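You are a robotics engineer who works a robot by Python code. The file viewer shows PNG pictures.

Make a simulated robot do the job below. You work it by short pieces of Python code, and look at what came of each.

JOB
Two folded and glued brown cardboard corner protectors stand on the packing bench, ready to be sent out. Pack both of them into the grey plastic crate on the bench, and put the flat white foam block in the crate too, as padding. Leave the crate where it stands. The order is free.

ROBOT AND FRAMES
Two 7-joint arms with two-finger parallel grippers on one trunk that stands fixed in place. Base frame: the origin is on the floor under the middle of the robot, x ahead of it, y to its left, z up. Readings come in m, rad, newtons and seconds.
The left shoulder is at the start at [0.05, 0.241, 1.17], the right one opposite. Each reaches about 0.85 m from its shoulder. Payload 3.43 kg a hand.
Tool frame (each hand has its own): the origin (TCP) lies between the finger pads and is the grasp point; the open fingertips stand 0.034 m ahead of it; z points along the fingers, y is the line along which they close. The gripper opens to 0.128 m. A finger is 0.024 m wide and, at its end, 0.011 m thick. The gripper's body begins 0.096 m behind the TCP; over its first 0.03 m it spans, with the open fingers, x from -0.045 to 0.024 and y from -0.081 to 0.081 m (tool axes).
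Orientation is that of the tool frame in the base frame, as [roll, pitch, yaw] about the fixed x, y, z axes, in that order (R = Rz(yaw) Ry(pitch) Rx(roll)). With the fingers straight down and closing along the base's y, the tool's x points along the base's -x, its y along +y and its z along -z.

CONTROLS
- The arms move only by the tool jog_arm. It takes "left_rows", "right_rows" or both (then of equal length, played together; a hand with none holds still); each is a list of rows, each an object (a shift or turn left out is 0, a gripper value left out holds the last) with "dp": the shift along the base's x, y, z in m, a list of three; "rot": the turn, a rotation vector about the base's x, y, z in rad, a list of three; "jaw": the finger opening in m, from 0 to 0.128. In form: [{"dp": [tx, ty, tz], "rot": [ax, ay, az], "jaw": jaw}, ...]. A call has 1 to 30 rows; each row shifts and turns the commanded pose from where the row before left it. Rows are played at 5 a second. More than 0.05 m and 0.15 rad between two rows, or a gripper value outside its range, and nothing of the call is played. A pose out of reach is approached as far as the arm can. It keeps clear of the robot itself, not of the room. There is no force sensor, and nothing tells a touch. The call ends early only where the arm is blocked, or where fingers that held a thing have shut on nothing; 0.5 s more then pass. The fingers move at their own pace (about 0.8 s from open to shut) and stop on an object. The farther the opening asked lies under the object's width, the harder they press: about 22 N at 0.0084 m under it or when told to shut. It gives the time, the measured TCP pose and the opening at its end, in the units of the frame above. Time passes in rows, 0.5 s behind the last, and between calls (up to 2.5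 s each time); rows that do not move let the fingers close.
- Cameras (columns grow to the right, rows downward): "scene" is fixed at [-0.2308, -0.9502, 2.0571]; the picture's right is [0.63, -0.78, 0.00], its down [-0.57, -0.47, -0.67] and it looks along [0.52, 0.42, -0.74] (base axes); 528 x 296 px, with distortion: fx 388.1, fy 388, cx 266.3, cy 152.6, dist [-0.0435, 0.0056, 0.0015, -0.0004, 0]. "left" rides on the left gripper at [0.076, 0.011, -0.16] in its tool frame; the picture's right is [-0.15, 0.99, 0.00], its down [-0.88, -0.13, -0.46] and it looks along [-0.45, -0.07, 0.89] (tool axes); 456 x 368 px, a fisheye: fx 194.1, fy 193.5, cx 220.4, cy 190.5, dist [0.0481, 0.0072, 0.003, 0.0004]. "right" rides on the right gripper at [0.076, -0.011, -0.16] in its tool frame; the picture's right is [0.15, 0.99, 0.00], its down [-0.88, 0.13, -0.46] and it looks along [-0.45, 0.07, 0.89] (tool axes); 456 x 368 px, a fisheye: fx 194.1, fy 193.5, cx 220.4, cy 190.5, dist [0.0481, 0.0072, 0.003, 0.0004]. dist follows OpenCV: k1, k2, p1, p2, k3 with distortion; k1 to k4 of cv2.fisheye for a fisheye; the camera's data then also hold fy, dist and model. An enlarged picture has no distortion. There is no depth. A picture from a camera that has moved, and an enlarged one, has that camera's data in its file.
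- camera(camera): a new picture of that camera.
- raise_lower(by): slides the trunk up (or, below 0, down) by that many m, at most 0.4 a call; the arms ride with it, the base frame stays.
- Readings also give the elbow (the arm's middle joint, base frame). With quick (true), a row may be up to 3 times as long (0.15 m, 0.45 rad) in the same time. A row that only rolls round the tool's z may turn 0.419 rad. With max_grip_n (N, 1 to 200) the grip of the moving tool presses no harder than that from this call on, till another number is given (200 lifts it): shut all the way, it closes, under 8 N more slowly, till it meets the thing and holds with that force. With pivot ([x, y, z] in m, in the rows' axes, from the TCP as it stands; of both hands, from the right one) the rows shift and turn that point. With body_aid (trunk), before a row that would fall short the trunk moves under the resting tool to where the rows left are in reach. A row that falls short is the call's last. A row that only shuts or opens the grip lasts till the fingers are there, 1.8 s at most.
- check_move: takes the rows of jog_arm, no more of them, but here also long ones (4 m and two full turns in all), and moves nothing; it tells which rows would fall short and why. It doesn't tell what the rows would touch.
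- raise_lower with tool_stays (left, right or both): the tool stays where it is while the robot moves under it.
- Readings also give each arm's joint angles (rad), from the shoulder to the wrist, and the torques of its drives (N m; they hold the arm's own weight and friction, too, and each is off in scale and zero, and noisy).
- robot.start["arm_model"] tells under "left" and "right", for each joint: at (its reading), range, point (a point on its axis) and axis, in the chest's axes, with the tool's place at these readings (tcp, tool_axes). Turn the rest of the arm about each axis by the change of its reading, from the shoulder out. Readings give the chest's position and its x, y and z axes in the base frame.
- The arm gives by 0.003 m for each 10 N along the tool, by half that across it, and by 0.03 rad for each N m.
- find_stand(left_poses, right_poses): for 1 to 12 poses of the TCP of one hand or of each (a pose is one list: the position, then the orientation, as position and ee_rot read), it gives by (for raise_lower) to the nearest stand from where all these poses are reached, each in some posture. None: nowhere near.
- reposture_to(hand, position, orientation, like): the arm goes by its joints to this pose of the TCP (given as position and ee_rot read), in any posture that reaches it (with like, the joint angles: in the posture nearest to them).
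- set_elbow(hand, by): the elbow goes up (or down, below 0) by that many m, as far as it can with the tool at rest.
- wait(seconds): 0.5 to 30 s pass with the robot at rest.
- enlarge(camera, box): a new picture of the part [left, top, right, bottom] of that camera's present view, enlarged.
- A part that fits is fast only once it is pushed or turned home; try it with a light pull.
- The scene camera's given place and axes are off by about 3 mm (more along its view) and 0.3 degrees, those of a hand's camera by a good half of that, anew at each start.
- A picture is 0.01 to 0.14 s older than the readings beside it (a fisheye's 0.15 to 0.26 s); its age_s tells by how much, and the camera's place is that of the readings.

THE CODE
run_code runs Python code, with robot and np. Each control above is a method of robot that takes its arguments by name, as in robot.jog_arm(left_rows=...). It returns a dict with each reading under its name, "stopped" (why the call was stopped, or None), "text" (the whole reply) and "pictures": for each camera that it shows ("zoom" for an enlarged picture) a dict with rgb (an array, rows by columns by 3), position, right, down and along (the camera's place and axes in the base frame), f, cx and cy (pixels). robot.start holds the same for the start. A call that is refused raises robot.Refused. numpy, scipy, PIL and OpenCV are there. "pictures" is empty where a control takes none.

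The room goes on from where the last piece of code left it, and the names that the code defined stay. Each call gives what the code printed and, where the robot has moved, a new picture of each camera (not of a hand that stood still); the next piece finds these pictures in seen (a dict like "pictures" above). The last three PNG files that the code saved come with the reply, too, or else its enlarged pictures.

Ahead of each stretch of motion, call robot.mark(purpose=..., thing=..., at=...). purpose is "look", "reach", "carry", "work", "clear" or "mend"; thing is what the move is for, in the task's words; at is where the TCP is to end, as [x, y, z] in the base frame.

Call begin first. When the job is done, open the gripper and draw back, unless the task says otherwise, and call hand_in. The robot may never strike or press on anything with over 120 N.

Request:
begin()

```text
The code runs in /workdir/runs/start0.
time: 0.0
left_position: [0.3721, -0.0215, 1.2992]
left_ee_rot: [-3.139, 0.0, -3.14]
left_gripper_width: 0.1282
left_joint angles: [2.384, 0.003, -1.51, 1.014, -0.857, 2.004, -1.939]
left_joint torques: [9.59, 3.47, 5.54, -3.76, -0.17, 0.26, 0.09]
left_elbow: [0.2608, 0.2207, 1.3962]
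right_position: [0.3046, -0.3183, 1.2612]
right_ee_rot: [-3.14, -0.001, -3.14]
right_gripper_width: 0.1279
right_joint angles: [0.026, 2.325, 0.604, 1.752, -0.661, 1.88, -2.573]
right_joint torques: [4.89, 5.85, 3.46, -4.05, 0.01, 0.01, -0.01]
right_elbow: [0.061, -0.4585, 1.392]
trunk travel left (down, up): [-0.341, 0.06]
chest position: [0.0, 0.0007, 1.17]
chest axes: [[1.0, 0.0002, 0.0], [-0.0002, 1.0, 0.0], [0.0, 0.0, 1.0]]
at 0 s; pictures: scene, right, left
```

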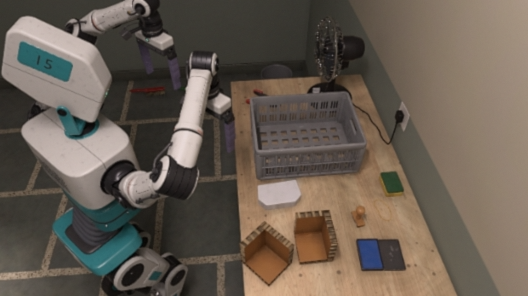

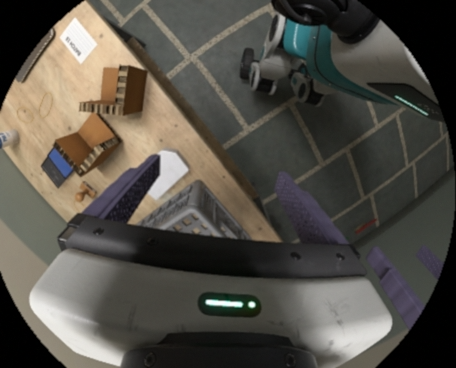

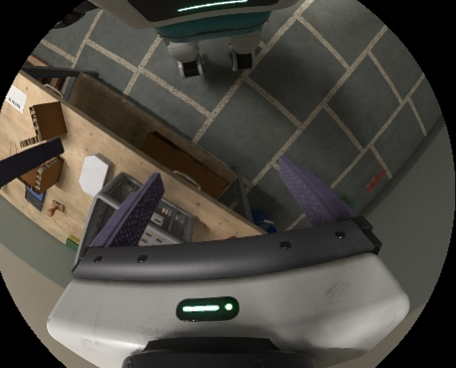

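```python
import cv2, json
from PIL import Image
print(robot.start.keys())
for k,v in robot.start['pictures'].items():
    print(k,{a:b for a,b in v.items() if a!='rgb'})
print(robot.start['arm_model'])
Z={}
Z['s1']=robot.enlarge(camera='scene',box=[230,170,350,290])['pictures']['zoom']
Z['s2']=robot.enlarge(camera='scene',box=[235,75,385,215])['pictures']['zoom']
Z['r1']=robot.enlarge(camera='right',box=[40,50,200,210])['pictures']['zoom']
for k,v in Z.items(): print(k,v['rgb'].shape,{a:b for a,b in v.items() if a!='rgb'})
```

```text
dict_keys(['stopped', 'text', 'time', 'left_position', 'left_ee_rot', 'left_gripper_width', 'left_joint angles', 'left_joint torques', 'left_elbow', 'right_position', 'right_ee_rot', 'right_gripper_width', 'right_joint angles', 'right_joint torques', 'right_elbow', 'trunk travel left (down, up)', 'chest position', 'chest axes', 'pictures', 'arm_model'])
scene {'position': array([-0.2308, -0.9502,  2.0571]), 'right': array([ 0.6311, -0.7757,  0.    ]), 'down': array([-0.5737, -0.4667, -0.6731]), 'along': array([ 0.5222,  0.4248, -0.7395]), 'f': 388.1, 'cx': 266.3, 'cy': 152.6, 'fy': 388.0, 'dist': array([-0.0435,  0.0056,  0.0015, -0.0004,  0.    ]), 'model': 'radial', 'age_s': 0.03}
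right {'position': array([ 0.2271, -0.3294,  1.4208]), 'right': array([-1.466e-01,  9.892e-01, -7.000e-04]), 'down': array([0.8813, 0.131 , 0.454 ]), 'along': array([ 0.4492,  0.0658, -0.891 ]), 'f': 194.1, 'cx': 220.4, 'cy': 190.5, 'fy': 193.5, 'dist': array([0.0481, 0.0072, 0.003 , 0.0004]), 'model': 'fisheye', 'age_s': 0.193}
left {'position': array([ 0.2957, -0.0097,  1.4572]), 'right': array([ 1.442e-01,  9.896e-01, -2.000e-04]), 'down': array([ 0.881 , -0.1283,  0.4553]), 'along': array([ 0.4505, -0.0659, -0.8904]), 'f': 194.1, 'cx': 220.4, 'cy': 190.5, 'fy': 193.5, 'dist': array([0.0481, 0.0072, 0.003 , 0.0004]), 'model': 'fisheye', 'age_s': 0.218}
{'left': {'at': [2.38499, 0.00401, -1.51023, 1.01473, -0.85643, 2.00434, -1.93836], 'range': [[-1.15192, 2.96706], [-0.40143, 2.56563], [-2.56563, 2.56563], [0.03491, 2.51327], [-2.86234, 2.86234], [-2.00713, 2.00713], [-3.00197, 3.00197]], 'point': [[0.05, 0.1767, 0.0], [0.05, 0.2411, 0.0], [0.1138, 0.2415, 0.0676], [0.262, 0.2224, 0.2263], [0.3055, 0.1518, 0.2787], [0.3723, -0.0207, 0.3646], [0.3723, -0.0208, 0.3096]], 'axis': [[0.0, -1.0, 0.0], [-0.7271, 0.0, 0.6865], [-0.6865, -0.004, -0.7271], [0.726, -0.0606, -0.6851], [-0.3272, 0.8457, -0.4216], [0.9326, 0.3609, 0.0], [-0.0006, 0.0014, 1.0]], 'slides': [False, False, False, False, False, False, False], 'tcp': [0.3724, -0.021, 0.1286], 'tool_axes': [[-1.0, -0.0016, -0.0006], [-0.0016, 1.0, -0.0014], [0.0006, -0.0014, -1.0]]}, 'right': {'at': [0.02583, 2.32408, 0.60301, 1.75301, -0.662, 1.8792, -2.57262], 'range': [[-1.15192, 2.96706], [-0.40143, 2.56563], [-2.56563, 2.56563], [0.03491, 2.51327], [-2.86234, 2.86234], [-2.00713, 2.00713], [-3.00197, 3.00197]], 'point': [[0.05, -0.1768, 0.0], [0.05, -0.2412, 0.0], [0.0484, -0.309, 0.0636], [0.0608, -0.4595, 0.2207],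 [0.1404, -0.4232, 0.2649], [0.3041, -0.3184, 0.3268], [0.3041, -0.3183, 0.2718]], 'axis': [[0.0, -1.0, 0.0], [-0.9997, 0.0, -0.0258], [-0.0177, -0.7295, 0.6838], [-0.5825, 0.5634, 0.5859], [0.8024, 0.5137, 0.3037], [-0.5392, 0.8422, 0.0003], [0.0, 0.0004, -1.0]], 'slides': [False, False, False, False, False, False, False], 'tcp': [0.3041, -0.3183, 0.0908], 'tool_axes': [[-1.0, -0.0005, 0.0], [-0.0005, 1.0, 0.0004], [0.0, 0.0004, -1.0]]}}
s1 (296, 528, 3) {'position': array([-0.2308, -0.9502,  2.0571]), 'right': array([ 0.6311, -0.7757,  0.    ]), 'down': array([-0.5737, -0.4667, -0.6731]), 'along': array([ 0.5222,  0.4248, -0.7395]), 'f': 950.9, 'cx': 205.3, 'cy': -42.7, 'age_s': 0.03}
s2 (296, 528, 3) {'position': array([-0.2308, -0.9502,  2.0571]), 'right': array([ 0.6311, -0.7757,  0.    ]), 'down': array([-0.5737, -0.4667, -0.6731]), 'along': array([ 0.5222,  0.4248, -0.7395]), 'f': 816.3, 'cx': 171.3, 'cy': 164.3, 'age_s': 0.03}
r1 (456, 456, 3) {'position': array([ 0.2271, -0.3294,  1.4208]), 'right': array([-1.466e-01,  9.892e-01, -7.000e-04]), 'down': array([0.8813, 0.131 , 0.454 ]), 'along': array([ 0.4492,  0.0658, -0.891 ]), 'f': 318.1, 'cx': 489.6, 'cy': 397.7, 'age_s': 0.193}
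at 0 s; pictures: 002_zoom.png, 003_zoom.png, 004_zoom.png
```

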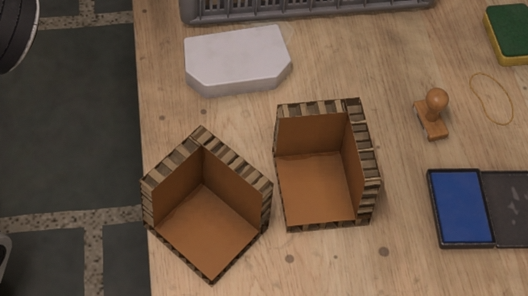

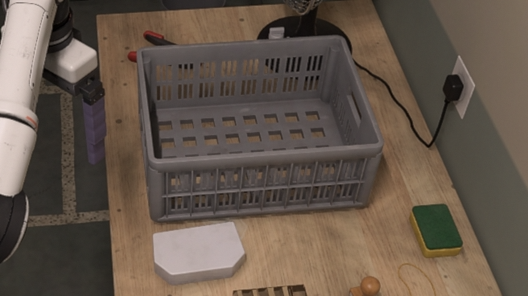

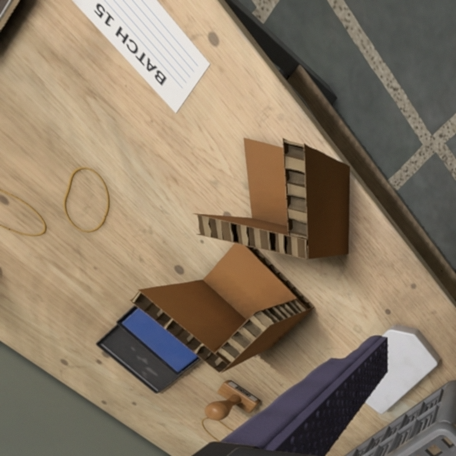

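```python
def ray(p,u,v):
    if 'dist' in p and p.get('model')=='fisheye':
        K=np.array([[p['f'],0,p['cx']],[0,p['fy'],p['cy']],[0,0,1.]])
        x,y=cv2.fisheye.undistortPoints(np.array([[[u,v]]],float),K,np.array(p['dist'],float))[0,0]
    elif 'dist' in p:
        K=np.array([[p['f'],0,p['cx']],[0,p['fy'],p['cy']],[0,0,1.]])
        x,y=cv2.undistortPoints(np.array([[[u,v]]],float),K,np.array(p['dist'],float))[0,0]
    else:
        x=(u-p['cx'])/p['f']; y=(v-p['cy'])/p['f']
    d=x*np.array(p['right'])+y*np.array(p['down'])+np.array(p['along'])
    return np.array(p['position']),d/np.linalg.norm(d)
def atz(p,u,v,z):
    o,d=ray(p,u,v); return o+d*(z-o[2])/d[2]
def tri(*obs):
    A=np.zeros((3,3));b=np.zeros(3);rs=[]
    for p,u,v in obs:
        o,d=ray(p,u,v);M=np.eye(3)-np.outer(d,d);A+=M;b+=M@o;rs.append((o,M))
    X=np.linalg.solve(A,b)
    return X,[round(float(np.linalg.norm(M@(X-o))),4) for o,M in rs]
def proj(p,X):
    X=np.atleast_2d(np.array(X,float))-np.array(p['position'])
    c=np.stack([X@np.array(p['right']),X@np.array(p['down']),X@np.array(p['along'])],1)
    if 'dist' in p:
        K=np.array([[p['f'],0,p['cx']],[0,p['fy'],p['cy']],[0,0,1.]])
        if p['model']=='fisheye':
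            return cv2.fisheye.projectPoints(c[None],np.zeros(3),np.zeros(3),K,np.array(p['dist'],float))[0][0]
        return cv2.projectPoints(c,np.zeros(3),np.zeros(3),K,np.array(p['dist'],float))[0][:,0]
    return np.stack([c[:,0]/c[:,2]*p['f']+p['cx'],c[:,1]/c[:,2]*p['f']+p['cy']],1)
def up(p,s=2):
    q=dict(p); q['rgb']=cv2.resize(p['rgb'],None,fx=s,fy=s,interpolation=cv2.INTER_CUBIC)
    q['f']=p['f']*s; q['cx']=(p['cx']+.5)*s-.5; q['cy']=(p['cy']+.5)*s-.5
    if 'fy' in p: q['fy']=p['fy']*s
    return q
def zoom(cam,box,name,s=2):
    p=up(robot.enlarge(camera=cam,box=box)['pictures']['zoom'],s); Z[name]=p
    Image.fromarray(p['rgb']).save(name+'.png'); return p
np.set_printoptions(precision=4,suppress=True)
zoom('scene',[225,205,365,290],'sA');zoom('right',[50,55,160,180],'rA');zoom('left',[10,90,125,205],'lA');
```

```text
at 0 s; pictures: sA.png, rA.png, lA.png
```

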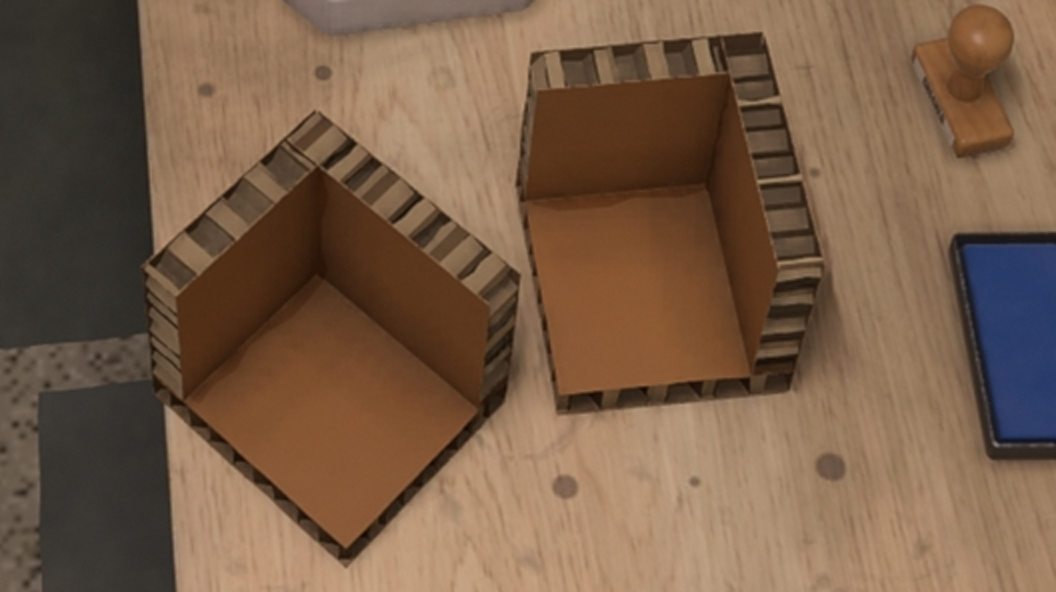

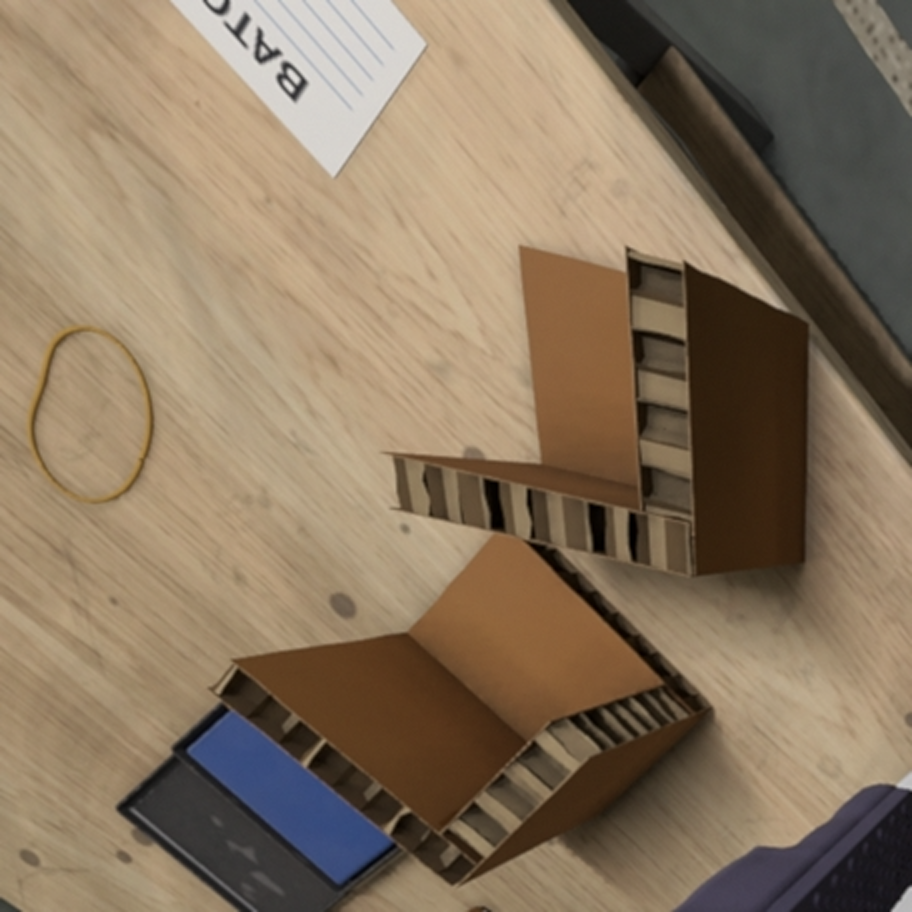

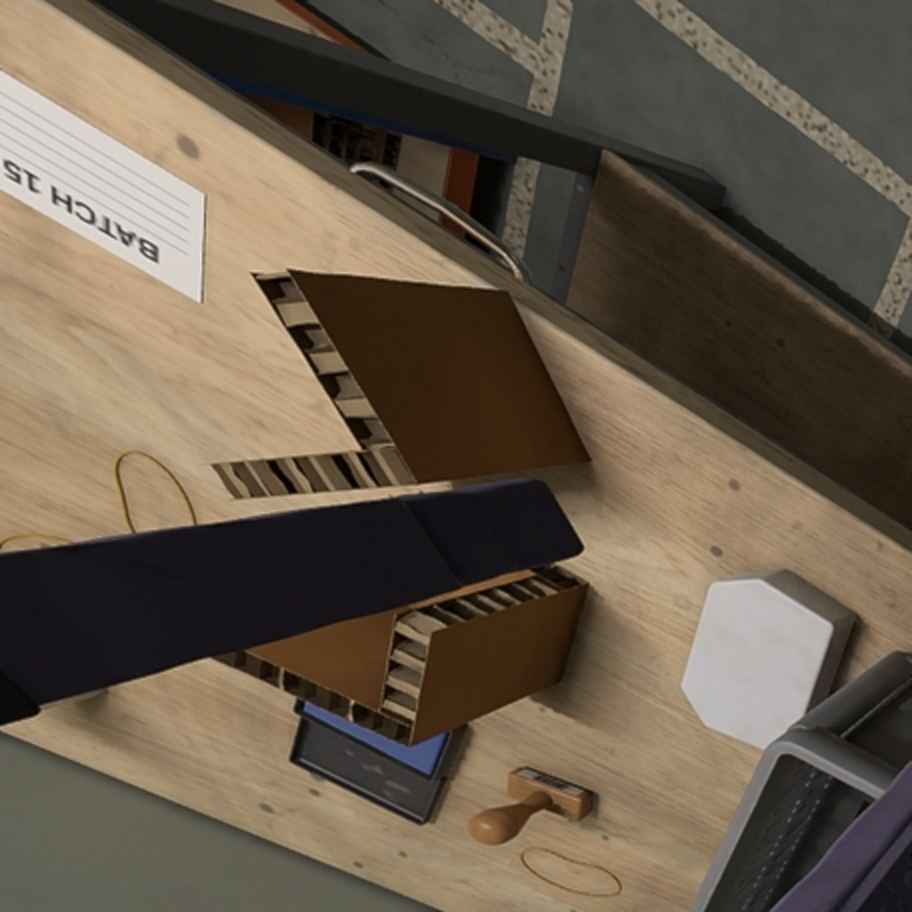

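```python
s,r,l=Z['sA'],Z['rA'],Z['lA']
P={
'A_corner':[(s,318,111),(r,695,576),(l,416,483)],
'A_Lout':[(s,143,267),(r,685,262),(l,289,270)],
'A_Lin':[(s,178,295),(r,627,247),(l,251,272)],
'A_Rout':[(s,520,276),(r,391,508),(l,235,499)],
'A_Rin':[(s,488,305),(r,385,452),(l,212,464)],
'A_Lbot':[(s,156,396),(r,808,323),(l,509,291)],
'A_cbot':[(r,804,561),(l,590,461)],
'A_tip':[(s,345,546),(r,520,246)],
'B_corner':[(s,764,33),(r,459,884),(l,411,745)],
'B_Lout':[(s,532,54),(r,594,754),(l,433,631)],
'B_Lin':[(s,537,90),(r,551,722),(l,396,614)],
'B_Rout':[(s,822,263),(r,211,688)],
'B_Rin':[(s,778,266),(r,234,660)],
'B_Lbot':[(r,711,709),(l,588,584)],
'knot':[(s,830,467),(r,342,605)],
'knot2':[(s,323,73),(l,716,551)],
'knot3':[(s,206,90),(l,734,485)],
}
Q={}
for k,v in P.items():
    Q[k],e=tri(*v); print(k,Q[k],e)
zoom('scene',[240,85,375,180],'sB');zoom('left',[70,140,210,260],'lB');zoom('right',[130,140,260,250],'rB');
```

```text
A_corner [ 0.2798 -0.5332  1.0184] [0.0041, 0.0024, 0.0019]
A_Lout [ 0.1713 -0.525   1.0178] [0.0044, 0.0025, 0.0023]
A_Lin [ 0.1699 -0.5454  1.0183] [0.0037, 0.0024, 0.0017]
A_Rout [ 0.2718 -0.6533  1.0168] [0.0047, 0.0036, 0.0024]
A_Rin [ 0.2517 -0.6508  1.0165] [0.0043, 0.0033, 0.0025]
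A_Lbot [ 0.1708 -0.5257  0.8986] [0.0046, 0.003, 0.0022]
A_cbot [ 0.282  -0.5368  0.8969] [0.0003, 0.0003]
A_tip [ 0.1615 -0.645   0.9229] [0.004, 0.004]
B_corner [ 0.443  -0.6657  1.0174] [0.0034, 0.002, 0.002]
B_Lout [ 0.3661 -0.5892  1.0171] [0.0037, 0.0014, 0.0025]
B_Lin [ 0.3518 -0.6035  1.0192] [0.0048, 0.003, 0.0023]
B_Rout [ 0.3567 -0.7506  1.0208] [0.0036, 0.0036]
B_Rin [ 0.343  -0.7367  1.0207] [0.0032, 0.0032]
B_Lbot [ 0.3705 -0.5953  0.8968] [0.0006, 0.0006]
knot [ 0.3371 -0.7866  0.9034] [0.0042, 0.0042]
knot2 [ 0.3562 -0.4726  0.8998] [0.0035, 0.0035]
knot3 [ 0.311  -0.4333  0.8998] [0.0037, 0.0037]
at 0 s; pictures: sB.png, lB.png, rB.png
```

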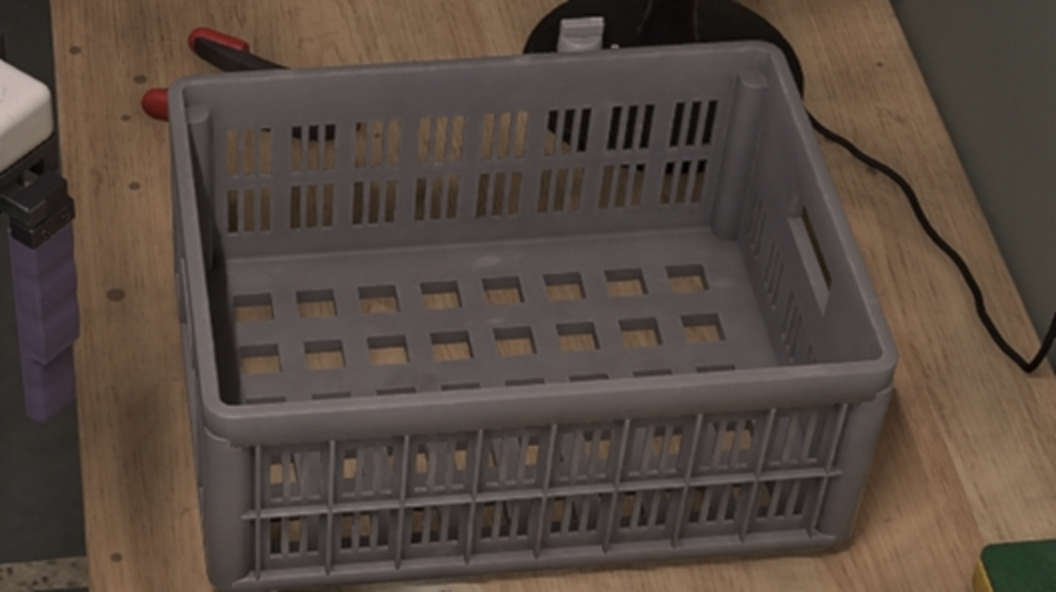

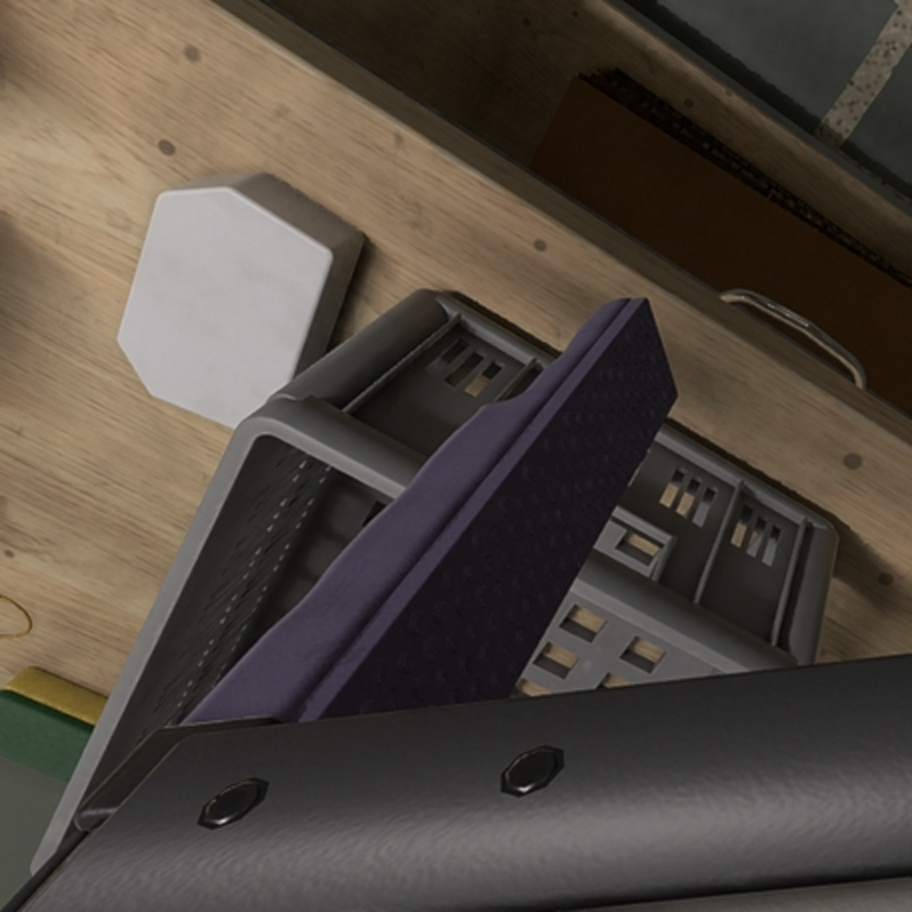

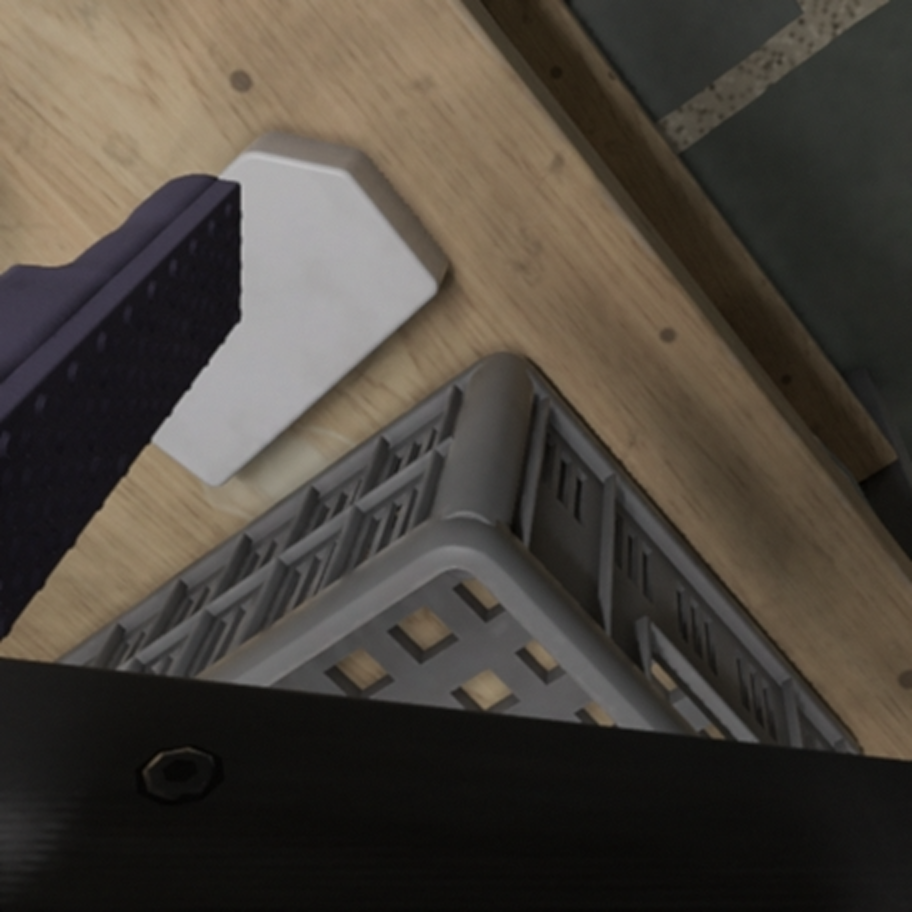

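```python
s,r,l=Z['sB'],Z['rB'],Z['lB']
print('rim inner near-left',tri((s,222,404),(r,455,568),(l,256,434)))
print('rim inner near-left rl',tri((r,455,568),(l,256,434)))
print('knot',tri((r,241,81),(l,166,147)),tri((r,668,335),(l,540,245)),tri((r,668,335),(l,540,245),(s,116,557)))
print('foam',tri((r,437,285),(l,332,256)),tri((r,347,171),(l,229,187)),tri((r,247,152),(l,160,194)))
zoom('scene',[245,170,315,215],'sC');
```

```text
rim inner near-left (array([ 0.4627, -0.3555,  1.0728]), [0.0044, 0.0026, 0.0026])
rim inner near-left rl (array([ 0.4665, -0.3578,  1.0703]), [0.0, 0.0])
knot (array([ 0.3601, -0.4775,  0.8962]), [0.0002, 0.0002]) (array([ 0.4461, -0.2868,  0.8965]), [0.0001, 0.0001]) (array([ 0.4424, -0.2846,  0.901 ]), [0.003, 0.0025, 0.0047])
foam (array([ 0.4255, -0.388 ,  0.9293]), [0.0012, 0.0012]) (array([ 0.3811, -0.4264,  0.93  ]), [0.0001, 0.0001]) (array([ 0.3794, -0.4657,  0.9297]), [0.0001, 0.0001])
at 0 s; pictures: sC.png
```

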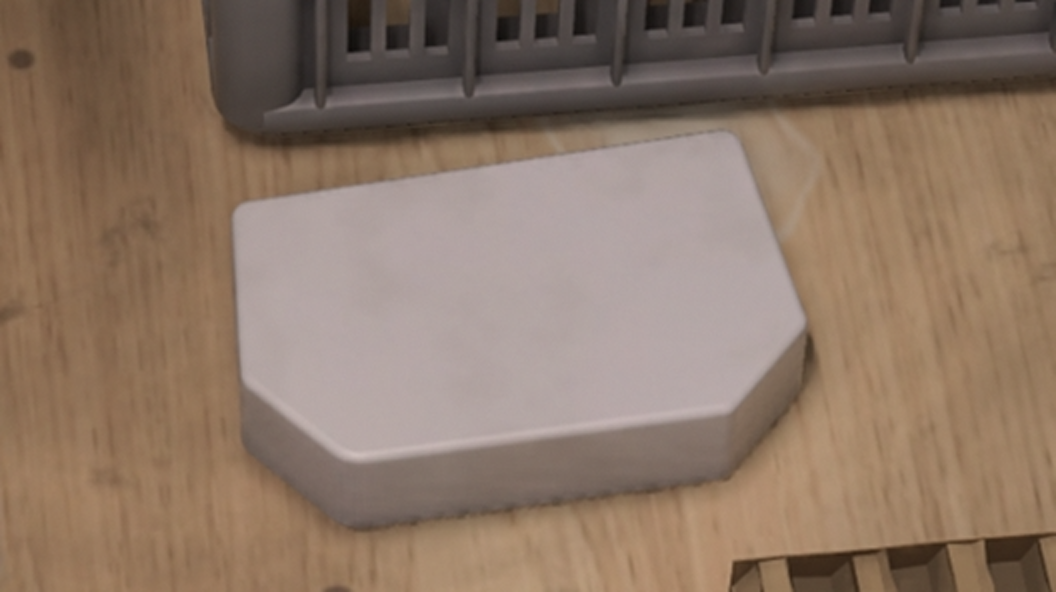

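```python
from scipy.optimize import least_squares
from scipy.spatial.transform import Rotation as Rot
sA,rA,lA,sB,rB,lB,sC=[Z[k] for k in ['sA','rA','lA','sB','rB','lB','sC']]
for k in Z: Z[k]['cam']=k[0]
P.update({
'rimNL':[(sB,222,404),(rB,455,568),(lB,256,434)],
'knot2':[(sA,323,73),(rB,241,81),(lB,166,147)],
'knot4':[(rB,668,335),(lB,540,245),(sC,20,58)],
'knot5':[(rB,906,679),(lB,852,461),(sB,115,294)],
'f1':[(rB,438,285),(lB,333,256),(sC,235,207)],
'f2':[(rB,347,170),(lB,229,186),(sC,243,381)],
'f3':[(rB,247,151),(lB,160,193),(sC,345,461)],
'f4':[(lB,117,340),(sC,730,412)],
'f5':[(lB,152,395),(sC,806,322)],
'f6':[(rB,213,487),(sC,735,131)],
})
def corr(p,x):
    q=dict(p);R=Rot.from_rotvec(x[3:]).as_matrix()
    q['position']=np.array(p['position'])+x[:3]
    for a in('right','down','along'): q[a]=R@np.array(p[a])
    return q
keys=list(P);ci={'s':0,'r':1,'l':2}
def res(x):
    out=[]
    for i,k in enumerate(keys):
        X=x[18+3*i:21+3*i]
        for p,u,v in P[k]:
            j=ci[p['cam']];out+=list((proj(corr(p,x[6*j:6*j+6]),X)[0]-[u,v])/2.0)
    out+=list(x[0:3]/.003)+list(x[3:6]/.005)
    for j in(1,2): out+=list(x[6*j:6*j+3]/.002)+list(x[6*j+3:6*j+6]/.003)
    return np.array(out)
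x0=np.concatenate([np.zeros(18)]+[tri(*P[k])[0] for k in keys])
sol=least_squares(res,x0);print(sol.cost,sol.x[:18].reshape(3,6))
CX={c:sol.x[6*j:6*j+6] for c,j in ci.items()}
Q={k:sol.x[18+3*i:21+3*i] for i,k in enumerate(keys)}
for k in Q: print(k,Q[k])
sBc=corr(sB,CX['s']);zr=Q['rimNL'][2]
for n,(u,v) in dict(NL=(222,404),NR=(882,358),FR=(768,50),FL=(184,87),oNL=(206,415),oNR=(897,366),oFR=(776,42),oFL=(169,82)).items(): print(n,atz(sBc,u,v,zr))
for n,(u,v) in dict(bNL=(215,588),bNR=(850,546)).items(): print(n,atz(sBc,u,v,0.898))
for n,(u,v) in dict(fFL=(222,258),fFR=(712,229),fR=(738,240),fR2=(783,365)).items(): print(n,atz(sBc,u,v,0.91))
```

```text
13.141187404861043 [[ 0.0007  0.0004  0.0008 -0.003  -0.004  -0.0009]
 [-0.0004 -0.0002  0.      0.0032 -0.0009  0.0002]
 [ 0.0001  0.0001 -0.0004 -0.0011  0.0014 -0.    ]]
A_corner [ 0.2815 -0.5342  1.0181]
A_Lout [ 0.1728 -0.5257  1.0179]
A_Lin [ 0.1715 -0.5461  1.0186]
A_Rout [ 0.2735 -0.6548  1.0163]
A_Rin [ 0.2533 -0.6523  1.0161]
A_Lbot [ 0.1725 -0.5265  0.8988]
A_cbot [ 0.2814 -0.5333  0.9014]
A_tip [ 0.1646 -0.6461  0.921 ]
B_corner [ 0.4455 -0.6676  1.0164]
B_Lout [ 0.368  -0.5906  1.0164]
B_Lin [ 0.3537 -0.605   1.0184]
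B_Rout [ 0.3605 -0.7528  1.0185]
B_Rin [ 0.3467 -0.7387  1.0185]
B_Lbot [ 0.3693 -0.5909  0.9018]
knot [ 0.3412 -0.7888  0.9002]
knot2 [ 0.3591 -0.475   0.8998]
knot3 [ 0.3135 -0.4356  0.8999]
rimNL [ 0.4653 -0.3566  1.0719]
knot4 [ 0.4447 -0.2855  0.9002]
knot5 [ 0.6169 -0.1329  0.9007]
f1 [ 0.4239 -0.3855  0.9324]
f2 [ 0.3801 -0.4248  0.9323]
f3 [ 0.3774 -0.4629  0.9331]
f4 [ 0.4552 -0.5326  0.9325]
f5 [ 0.4921 -0.531   0.9327]
f6 [ 0.5328 -0.4773  0.9334]
NL [ 0.4649 -0.3566  1.0719]
NR [ 0.7304 -0.6243  1.0719]
FR [ 0.928  -0.4296  1.0719]
FL [ 0.6602 -0.1621  1.0719]
oNL [ 0.4528 -0.3551  1.0719]
oNR [ 0.7302 -0.634   1.0719]
oFR [ 0.9384 -0.4294  1.0719]
oFL [ 0.6579 -0.1515  1.0719]
bNL [ 0.4665 -0.3473  0.898 ]
bNR [ 0.743  -0.6324  0.898 ]
fFL [ 0.6841 -0.1714  0.91  ]
fFR [ 0.9232 -0.4168  0.91  ]
fR [ 0.9251 -0.4368  0.91  ]
fR2 [ 0.8408 -0.5233  0.91  ]
at 0 s; pictures: none, as the robot has not moved
```

```python
def Rof(e): return Rot.from_euler('xyz',e).as_matrix()
def draw(p,segs,name,col=(0,255,0)):
    im=p['rgb'].copy()
    for a,b in segs:
        pts=proj(p,np.linspace(a,b,10)); cv2.polylines(im,[np.round(pts).astype(np.int32)],False,col,1,cv2.LINE_AA)
    Image.fromarray(im).save(name+'.png')
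def boxsegs(o,R,lo,hi):
    c=[np.array(o)+R@np.array([x,y,z]) for x in(lo[0],hi[0]) for y in(lo[1],hi[1]) for z in(lo[2],hi[2])]
    return [(c[i],c[j]) for i in range(8) for j in range(i+1,8) if bin(i^j).count('1')==1]
st=robot.start
sg=[]
for h in('left','right'):
    sg+=boxsegs(st[h+'_position'],Rof(st[h+'_ee_rot']),[-.045,-.081,-.126],[.024,.081,-.096])
p=zoom('scene',[110,0,210,100],'g1');draw(corr(p,CX['s']),sg,'g1')
p=zoom('scene',[180,65,270,160],'g2');draw(corr(p,CX['s']),sg,'g2')
p=up(st['pictures']['right'],2);draw(p,sg[12:],'g3')
```

```text
at 0 s; pictures: g1.png, g2.png, g3.png
```

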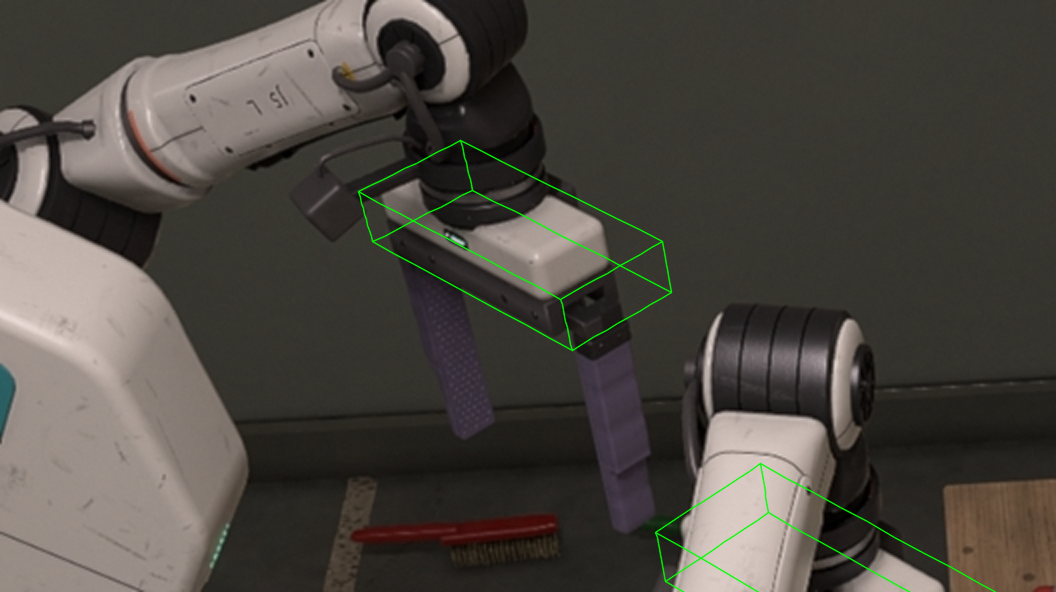

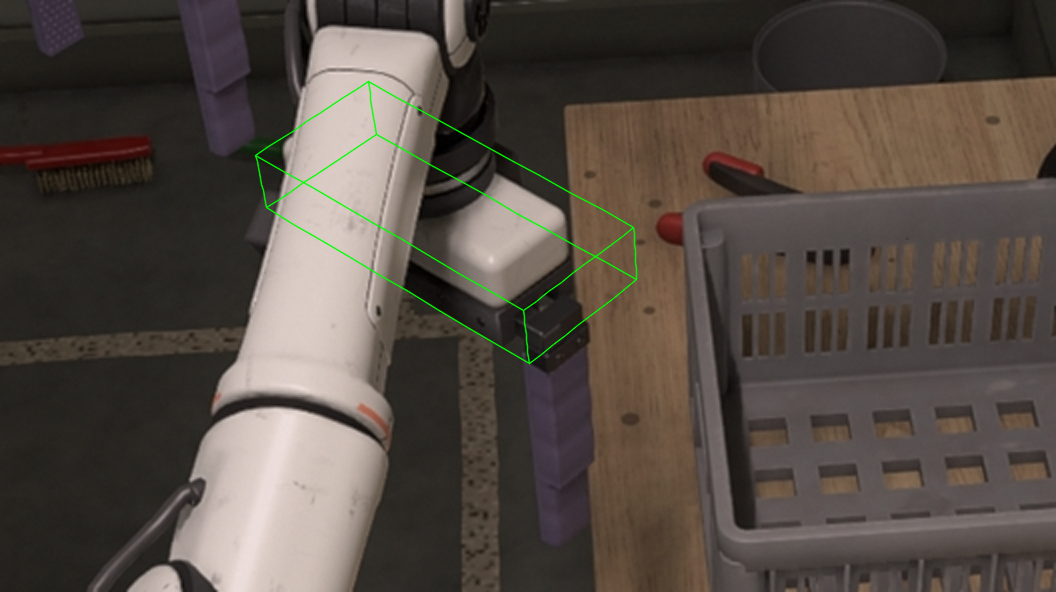

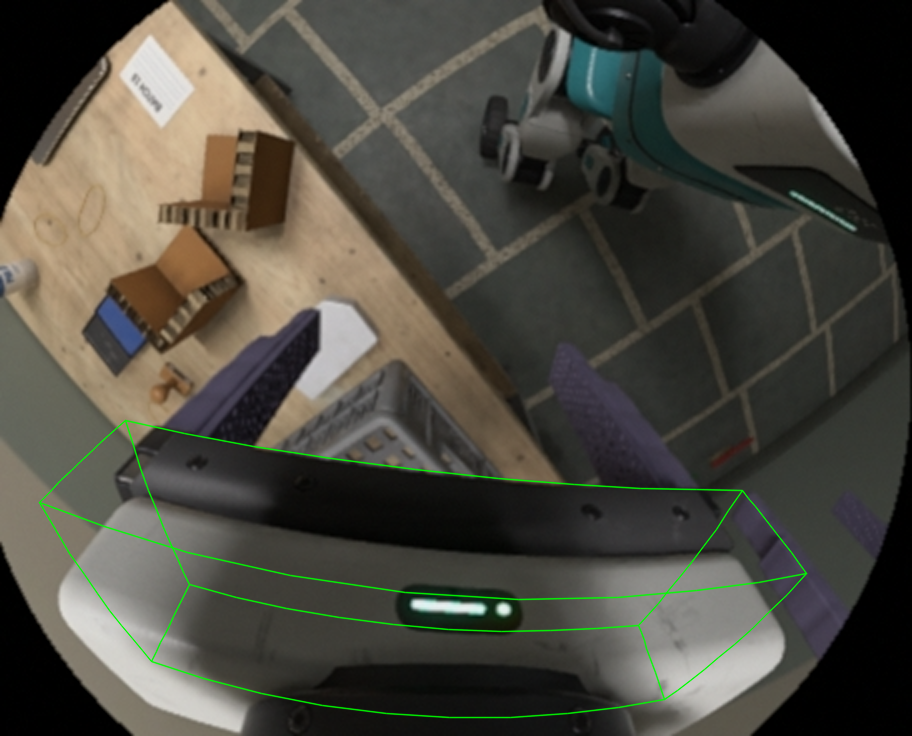

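```python
from scipy.interpolate import PchipInterpolator
from scipy.spatial.transform import Slerp
R0=np.diag([-1.,1,-1])
def ori(yaw,tilt=0,lean=0): return (Rot.from_euler('z',yaw,degrees=True)*Rot.from_euler('y',-tilt,degrees=True)*Rot.from_euler('x',lean,degrees=True)).as_matrix()@R0
C=np.array([0.696,-0.393,0]);U=np.array([0.7042,-0.710,0]);V=np.array([0.710,0.7042,0]);EZ=np.array([0,0,1.])
def cr(u,v,z): return C+u*U+v*V+z*EZ
def tocr(X): return np.array([(X-C)@U,(X-C)@V,X[2]])
cur={'p':np.array(st['right_position']),'R':Rof(st['right_ee_rot']),'j':0.128}
def longrows(ws,p=None,R=None):
    p=cur['p'] if p is None else p;R=cur['R'] if R is None else R;rows=[]
    for w in ws:
        rows.append({'dp':list(map(float,w[0]-p)),'rot':list(map(float,Rot.from_matrix(w[1]@R.T).as_rotvec()))});p,R=w[0],w[1]
    return rows
fl=(Q['f6']-Q['f1'])+(Q['f4']-Q['f3']);fl[2]=0;fl/=np.linalg.norm(fl);fn=np.cross(EZ,fl)
fy=np.degrees(np.arctan2(fl[1],fl[0]));print(fy,[ (round(Q[k]@fl,4),round(Q[k]@fn,4)) for k in['f1','f2','f3','f4','f5','f6']])
fc=fl*np.mean([Q[k]@fl for k in['f1','f2','f5','f6']])+fn*np.mean([Q[k]@fn for k in['f1','f3','f4','f6']]);print(fc,tocr(fc))
Rf=ori(fy,0,3);gf=fc+EZ*0.942-fn*0.002
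def wallgrasp(n,d):
    a=Q[n+'_corner']-Q[n+'_Lout'];a[2]=0;a/=np.linalg.norm(a);b=np.cross(EZ,a)
    g=Q[n+'_corner']-a*d-b*0.01;g[2]=1.0
    return g,np.degrees(np.arctan2(a[1],a[0]))
gB,yB=wallgrasp('B',0.064);gA,yA=wallgrasp('A',0.058);print(gB,yB,gA,yA)
yU=np.degrees(np.arctan2(U[1],U[0]))
for tB,tA in((35,15),(42,20)):
    ws=[(gf-Rf[:,2]*0.17,Rf),(gf,Rf),(gf-Rf[:,2]*0.21,Rf),(cr(-.095,-.055,1.15),ori(yU)),(cr(-.095,-.055,0.958),ori(yU)),(cr(-.095,-.055,1.14),ori(yU)),
    (gB+EZ*.09,ori(yB,tB)),(gB,ori(yB,tB)),(gB+EZ*.21,ori(yB,tB)),(cr(.045,-.005,1.21),ori(yU,tB)),(cr(.045,-.005,1.015),ori(yU,tB)),(cr(0,-.005,1.15),ori(yU,tB)),
    (gA+EZ*.1,ori(yA,tA)),(gA,ori(yA,tA)),(gA+EZ*.21,ori(yA,tA)),(cr(-.14,.06,1.21),ori(yU+90,tA)),(cr(-.14,.06,1.015),ori(yU+90,tA)),(cr(-.14,.03,1.2),ori(yU+90,tA))]
    print(robot.check_move(right_rows=longrows(ws))['text'])
```

```text
-40.861886425666 [(np.float64(0.5728), np.float64(-0.0142)), (np.float64(0.5653), np.float64(-0.0726)), (np.float64(0.5883), np.float64(-0.1032)), (np.float64(0.6927), np.float64(-0.105)), (np.float64(0.7196), np.float64(-0.0797)), (np.float64(0.7152), np.float64(-0.0124))]
[ 0.4481 -0.4652  0.    ] [-0.1233 -0.2269  0.    ]
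[ 0.393  -0.6296  1.    ] -44.82627753032168 [ 0.2229 -0.5396  1.    ] -4.47445022545484
Traceback (most recent call last):
  File "code7", line 29, in <module>
    print(robot.check_move(right_rows=longrows(ws))['text'])
          ~~~~~~~~~~~~~~~~^^^^^^^^^^^^^^^^^^^^^^^^^
Refused: row 17 goes too far
at 0 s; pictures: scene
```

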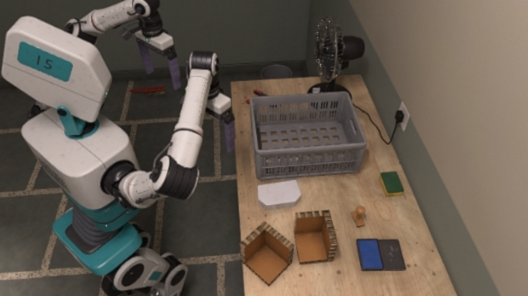

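```python
for tB,tA in((35,15),(42,20)):
    ws=[(gf-Rf[:,2]*0.17,Rf),(gf,Rf),(cr(-.095,-.055,1.15),ori(yU)),(cr(-.095,-.055,0.958),ori(yU)),
    (gB+EZ*.09,ori(yB,tB)),(gB,ori(yB,tB)),(gB+EZ*.21,ori(yB,tB)),(cr(.045,-.005,1.21),ori(yU,tB)),(cr(.045,-.005,1.015),ori(yU,tB)),(cr(0,-.005,1.15),ori(yU,tB)),
    (gA+EZ*.1,ori(yA,tA)),(gA,ori(yA,tA)),(gA+EZ*.21,ori(yA,tA)),(cr(-.14,.06,1.21),ori(yU+90,tA)),(cr(-.14,.06,1.015),ori(yU+90,tA))]
    print(robot.check_move(right_rows=longrows(ws))['text'])
```

```text
right hand would fall short: row 3, 8, 9, 10, 11, 12, 13, 14, 15 (row 3: joint 1, 2 at its end (1 is at the shoulder); short by 0.013 m and 0.0 rad; another posture of the arm reaches the last pose; with body_aid the robot looks for a place from which the rows are in reach)
right hand would fall short: row 3, 8, 9, 10, 11, 12, 13, 14, 15 (row 3: joint 1, 2 at its end (1 is at the shoulder); short by 0.013 m and 0.0 rad; another posture of the arm reaches the last pose; with body_aid the robot looks for a place from which the rows are in reach)
at 0 s; pictures: scene
```

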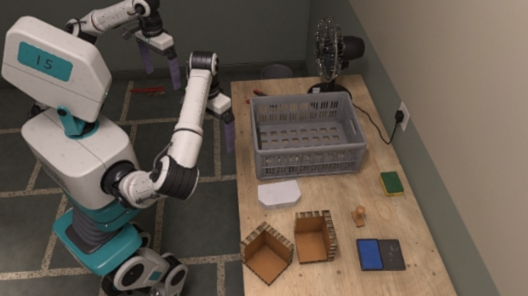

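```python
AM=st['arm_model']['right'];q0=np.array(AM['at']);LO,HI=np.array(AM['range']).T
PT=np.array(AM['point']);AX=np.array(AM['axis']);AX/=np.linalg.norm(AX,axis=1)[:,None]
TA=np.array(AM['tool_axes']).T
def rv(a,t):
    K=np.array([[0,-a[2],a[1]],[a[2],0,-a[0]],[-a[1],a[0],0]]);return np.eye(3)+np.sin(t)*K+(1-np.cos(t))*K@K
def fk(q,h=1.17):
    R=np.eye(3);t=np.array([0,0,h]);pts=[];axs=[]
    for i in range(7):
        pts.append(R@PT[i]+t);axs.append(R@AX[i])
        Ri=rv(AX[i],q[i]-q0[i]);t=t+R@(PT[i]-Ri@PT[i]);R=R@Ri
    return R@np.array(AM['tcp'])+t,R@TA,np.array(pts),np.array(axs)
def ik(p,R,q,h=1.17,n=60):
    q=q.copy()
    for _ in range(n):
        x,Rx,pts,axs=fk(q,h);e=np.r_[p-x,.3*Rot.from_matrix(R@Rx.T).as_rotvec()]
        if np.linalg.norm(e)<1e-4:break
        J=np.r_[np.cross(axs,x-pts).T,.3*axs.T];dq=J.T@np.linalg.solve(J@J.T+1e-4*np.eye(6),e)
        q=np.clip(q+dq*min(1,.4/np.abs(dq).max()),LO,HI)
    return q,np.linalg.norm(e)
rng=np.random.default_rng(0)
tB,tA=35,15
K_={'start':(cur['p'],cur['R']),'foampre':(gf-Rf[:,2]*0.17,Rf),'foam':(gf,Rf),'foamhi':(cr(-.095,-.055,1.14),ori(yU)),'foamlo':(cr(-.095,-.055,0.958),ori(yU)),'B':(gB,ori(yB,tB)),'Bup':(gB+EZ*.2,ori(yB,tB)),'Bhi':(cr(.045,-.005,1.2),ori(yU,tB)),'Blo':(cr(.045,-.005,1.015),ori(yU,tB)),'A':(gA,ori(yA,tA)),'Aup':(gA+EZ*.2,ori(yA,tA)),'Ahi':(cr(-.14,.06,1.2),ori(yU+90,tA)),'Alo':(cr(-.14,.06,1.015),ori(yU+90,tA))}
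for k,(p,R) in K_.items():
    w=p-R[:,2]*.236;print(k,'wrist',w,'d',[round(np.linalg.norm(w-[.05,-.2412,h]),3) for h in(1.17,1.23)])
    S=[]
    for i in range(40):
        q,e=ik(p,R,rng.uniform(LO,HI))
        if e<1e-3:S.append((np.minimum(q-LO,HI-q).min(),q))
    S.sort(key=lambda a:a[1][0])
    for m,q in S[::max(1,len(S)//4)]:print('   ',round(m,2),q.round(2),fk(q)[2][3].round(2))
```

```text
start wrist [ 0.3048 -0.3179  1.4972] d [np.float64(0.422), np.float64(0.377)]
    0.06 [-0.08  2.24  0.77  1.75 -0.72  1.95 -2.49] [ 0.08 -0.47  1.37]
    0.06 [-0.08  2.25  0.77  1.75  2.42 -1.95  0.65] [ 0.08 -0.47  1.37]
    0.14 [ 0.04  2.34  0.58  1.75  2.49 -1.87  0.55] [ 0.06 -0.46  1.39]
    0.16 [ 0.06  2.37  0.53  1.75 -0.63  1.85 -2.62] [ 0.05 -0.45  1.4 ]
foampre wrist [ 0.4328 -0.4828  1.3474] d [np.float64(0.486), np.float64(0.468)]
    0.0 [-1.15  1.92  1.59  1.43  1.69 -1.96  0.96] [ 0.16 -0.53  1.22]
    0.0 [-0.31  2.57 -0.15  1.43  2.68 -1.28  0.49] [ 0.15 -0.41  1.41]
    0.0 [ 1.73 -0.13  1.2   1.43  1.5   2.01  2.52] [ 0.35 -0.22  1.23]
    0.22 [ 2.   -0.18  1.56  1.43  1.21  1.74  2.58] [ 0.33 -0.2   1.3 ]
    0.22 [ 2.55  1.13 -2.35  1.43 -1.2   1.73 -2.24] [ 0.14 -0.52  1.28]
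foam wrist [ 0.4387 -0.4761  1.1777] d [np.float64(0.454), np.float64(0.457)]
    0.39 [-0.77  1.96  0.54  1.6  -1.26  1.27 -2.21] [ 0.15 -0.52  1.25]
    0.0 [ 0.66  1.01 -0.22  1.6   1.13 -2.01  0.89] [ 0.17 -0.5   1.05]
    0.25 [ 0.92  1.24 -0.72  1.6  -1.74  1.76 -2.17] [ 0.15 -0.53  1.11]
    0.5 [ 1.74  1.32 -1.75  1.6  -1.5   1.51 -2.16] [ 0.14 -0.54  1.18]
    0.06 [ 2.32  1.21 -2.51  1.6   1.84 -1.3   0.95] [ 0.15 -0.53  1.24]
foamhi wrist [ 0.5901 -0.3643  1.376 ] d [np.float64(0.591), np.float64(0.573)]
    0.04 [ 1.89  0.53 -1.44  0.65 -1.64  1.97 -2.23] [ 0.31 -0.38  1.26]
    0.18 [ 2.05  0.51 -1.94  0.65  1.92 -1.83  0.9 ] [ 0.3  -0.38  1.29]
    0.22 [ 2.1   0.49 -2.1   0.65 -1.09  1.78 -2.27] [ 0.3  -0.37  1.3 ]
    0.22 [ 2.1   0.49 -2.11  0.65 -1.08  1.78 -2.27] [ 0.3  -0.37  1.3 ]
    0.23 [ 2.11  0.48 -2.13  0.65  2.08 -1.78  0.87] [ 0.3  -0.37  1.3 ]
    0.0 [ 2.21  0.04  2.57  0.65  0.43  1.63 -2.72] [ 0.31 -0.26  1.34]
    0.0 [ 2.21  0.04  2.57  0.65  0.43  1.63 -2.72] [ 0.31 -0.26  1.34]
foamlo wrist [ 0.5901 -0.3643  1.194 ] d [np.float64(0.554), np.float64(0.555)]
    0.0 [-1.15  2.57  0.71  1.    2.22 -1.29  0.96] [ 0.3  -0.4   1.27]
    0.04 [ 1.27 -0.13  0.79  1.   -0.87 -1.96  0.19] [ 0.35 -0.22  1.09]
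    0.12 [ 1.29  0.62 -0.85  1.    1.06 -1.88  1.01] [ 0.3  -0.41  1.11]
    0.15 [ 1.32  0.64 -0.94  1.   -2.01  1.85 -2.12] [ 0.3  -0.41  1.12]
    0.42 [ 1.88  0.65 -2.15  1.    1.99 -1.4   1.03] [ 0.3  -0.42  1.24]
B wrist [ 0.297  -0.5342  1.1933] d [np.float64(0.384), np.float64(0.385)]
    0.11 [-1.04  1.32  1.23  1.92  1.04 -1.38  0.89] [ 0.   -0.55  1.13]
    0.27 [-0.08  1.03  0.66  1.92  0.72 -1.74  0.6 ] [ 0.05 -0.51  1.02]
    0.6 [ 0.89  1.87 -0.97  1.91 -1.94  1.09 -2.11] [-0.   -0.54  1.23]
    0.6 [ 1.55  1.81 -1.48  1.91 -2.03  1.26 -2.19] [-0.   -0.55  1.17]
    0.32 [ 2.56  1.9  -2.25  1.91  0.94 -1.51  0.8 ] [ 0.01 -0.54  1.09]
Bup wrist [ 0.297  -0.5342  1.3933] d [np.float64(0.444), np.float64(0.417)]
    0.15 [-0.59  1.61  1.31  1.65 -1.96  1.86 -2.45] [ 0.07 -0.55  1.19]
    0.25 [ 0.32  2.32 -0.32  1.65  1.89 -1.11  0.71] [ 0.   -0.47  1.37]
    0.07 [ 1.28  1.49 -0.48  1.65  1.09 -1.94  0.65] [ 0.09 -0.55  1.18]
    0.22 [ 1.72  0.1   0.96  1.65 -1.25 -1.79 -0.87] [ 0.35 -0.29  1.23]
    0.03 [ 2.93  1.52 -2.23  1.65 -1.94  1.84 -2.45] [ 0.07 -0.55  1.2 ]
Bhi wrist [ 0.6288 -0.3324  1.3933] d [np.float64(0.627), np.float64(0.608)]
Blo wrist [ 0.6288 -0.3324  1.2083] d [np.float64(0.587), np.float64(0.586)]
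    0.0 [ 1.29  0.18 -0.03  0.69  2.86  1.49 -2.54] [ 0.35 -0.29  1.11]
    0.0 [ 1.36  0.37 -0.62  0.69 -2.86  1.49 -2.33] [ 0.34 -0.34  1.12]
    0.22 [ 1.59 -0.18  1.44  0.69 -1.66 -1.09  0.32] [ 0.36 -0.2   1.18]
    0.66 [ 1.71  0.49 -1.8   0.69 -1.89  1.24 -2.07] [ 0.33 -0.37  1.21]
    0.0 [ 1.92 -0.03  2.57  0.69  0.21  0.8  -2.52] [ 0.35 -0.24  1.26]
A wrist [ 0.162  -0.5349  1.228 ] d [np.float64(0.32), np.float64(0.314)]
    0.0 [-0.74  0.9   1.41  2.17  1.42 -2.01 -0.  ] [-0.07 -0.5   1.04]
    0.0 [ 0.89  2.42 -1.14  2.17 -1.15  0.99  3.  ] [-0.12 -0.46  1.32]
    0.0 [1.47 0.18 1.32 2.17 1.72 2.01 0.95] [ 0.35 -0.32  1.15]
    0.0 [ 2.4   2.24 -1.73  2.17  1.42 -2.01 -0.  ] [-0.07 -0.5   1.04]
Aup wrist [ 0.162  -0.5349  1.428 ] d [np.float64(0.407), np.float64(0.371)]
    0.0 [ 0.74  2.57 -0.62  1.82  2.4  -1.47 -0.27] [-0.11 -0.42  1.37]
    0.05 [ 0.79  2.51 -0.59  1.82  2.34 -1.52 -0.22] [-0.11 -0.43  1.35]
    0.0 [ 1.23  2.02 -0.48  1.82  1.96 -2.01  0.1 ] [-0.06 -0.52  1.23]
    0.0 [2.07 0.12 0.99 1.82 1.18 2.01 1.12] [ 0.31 -0.3   1.33]
    0.0 [ 2.97 -0.06  1.78  1.82 -2.69 -1.29 -1.39] [ 0.11 -0.24  1.48]
Ahi wrist [ 0.5966 -0.2944  1.428 ] d [np.float64(0.607), np.float64(0.584)]
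    0.08 [ 1.89  0.23 -0.84  0.37  1.08 -1.93 -0.63] [ 0.34 -0.3   1.28]
    0.09 [ 1.9   0.24 -0.92  0.38 -1.98  1.92  2.52] [ 0.33 -0.3   1.28]
    0.12 [ 1.93  0.25 -1.09  0.37  1.32 -1.89 -0.62] [ 0.33 -0.3   1.28]
    0.13 [ 1.93  0.25 -1.13  0.37  1.37 -1.88 -0.62] [ 0.33 -0.3   1.29]
    0.14 [ 2.01 -0.1   1.57  0.38  1.69  1.86  2.14] [ 0.33 -0.23  1.3 ]
Alo wrist [ 0.5966 -0.2944  1.243 ] d [np.float64(0.554), np.float64(0.549)]
    0.12 [ 1.27  0.36 -0.5   1.    0.84 -1.89 -0.5 ] [ 0.34 -0.34  1.1 ]
    0.07 [ 1.45 -0.33  1.02  1.   -0.91 -1.86 -1.27] [ 0.35 -0.16  1.14]
    0.01 [ 1.75 -0.4   1.66  1.    1.68  1.59  1.76] [ 0.34 -0.14  1.22]
    0.26 [ 1.87  0.56 -1.92  1.   -1.16  1.31  2.74] [ 0.31 -0.39  1.24]
at 0 s; pictures: none, as the robot has not moved
```

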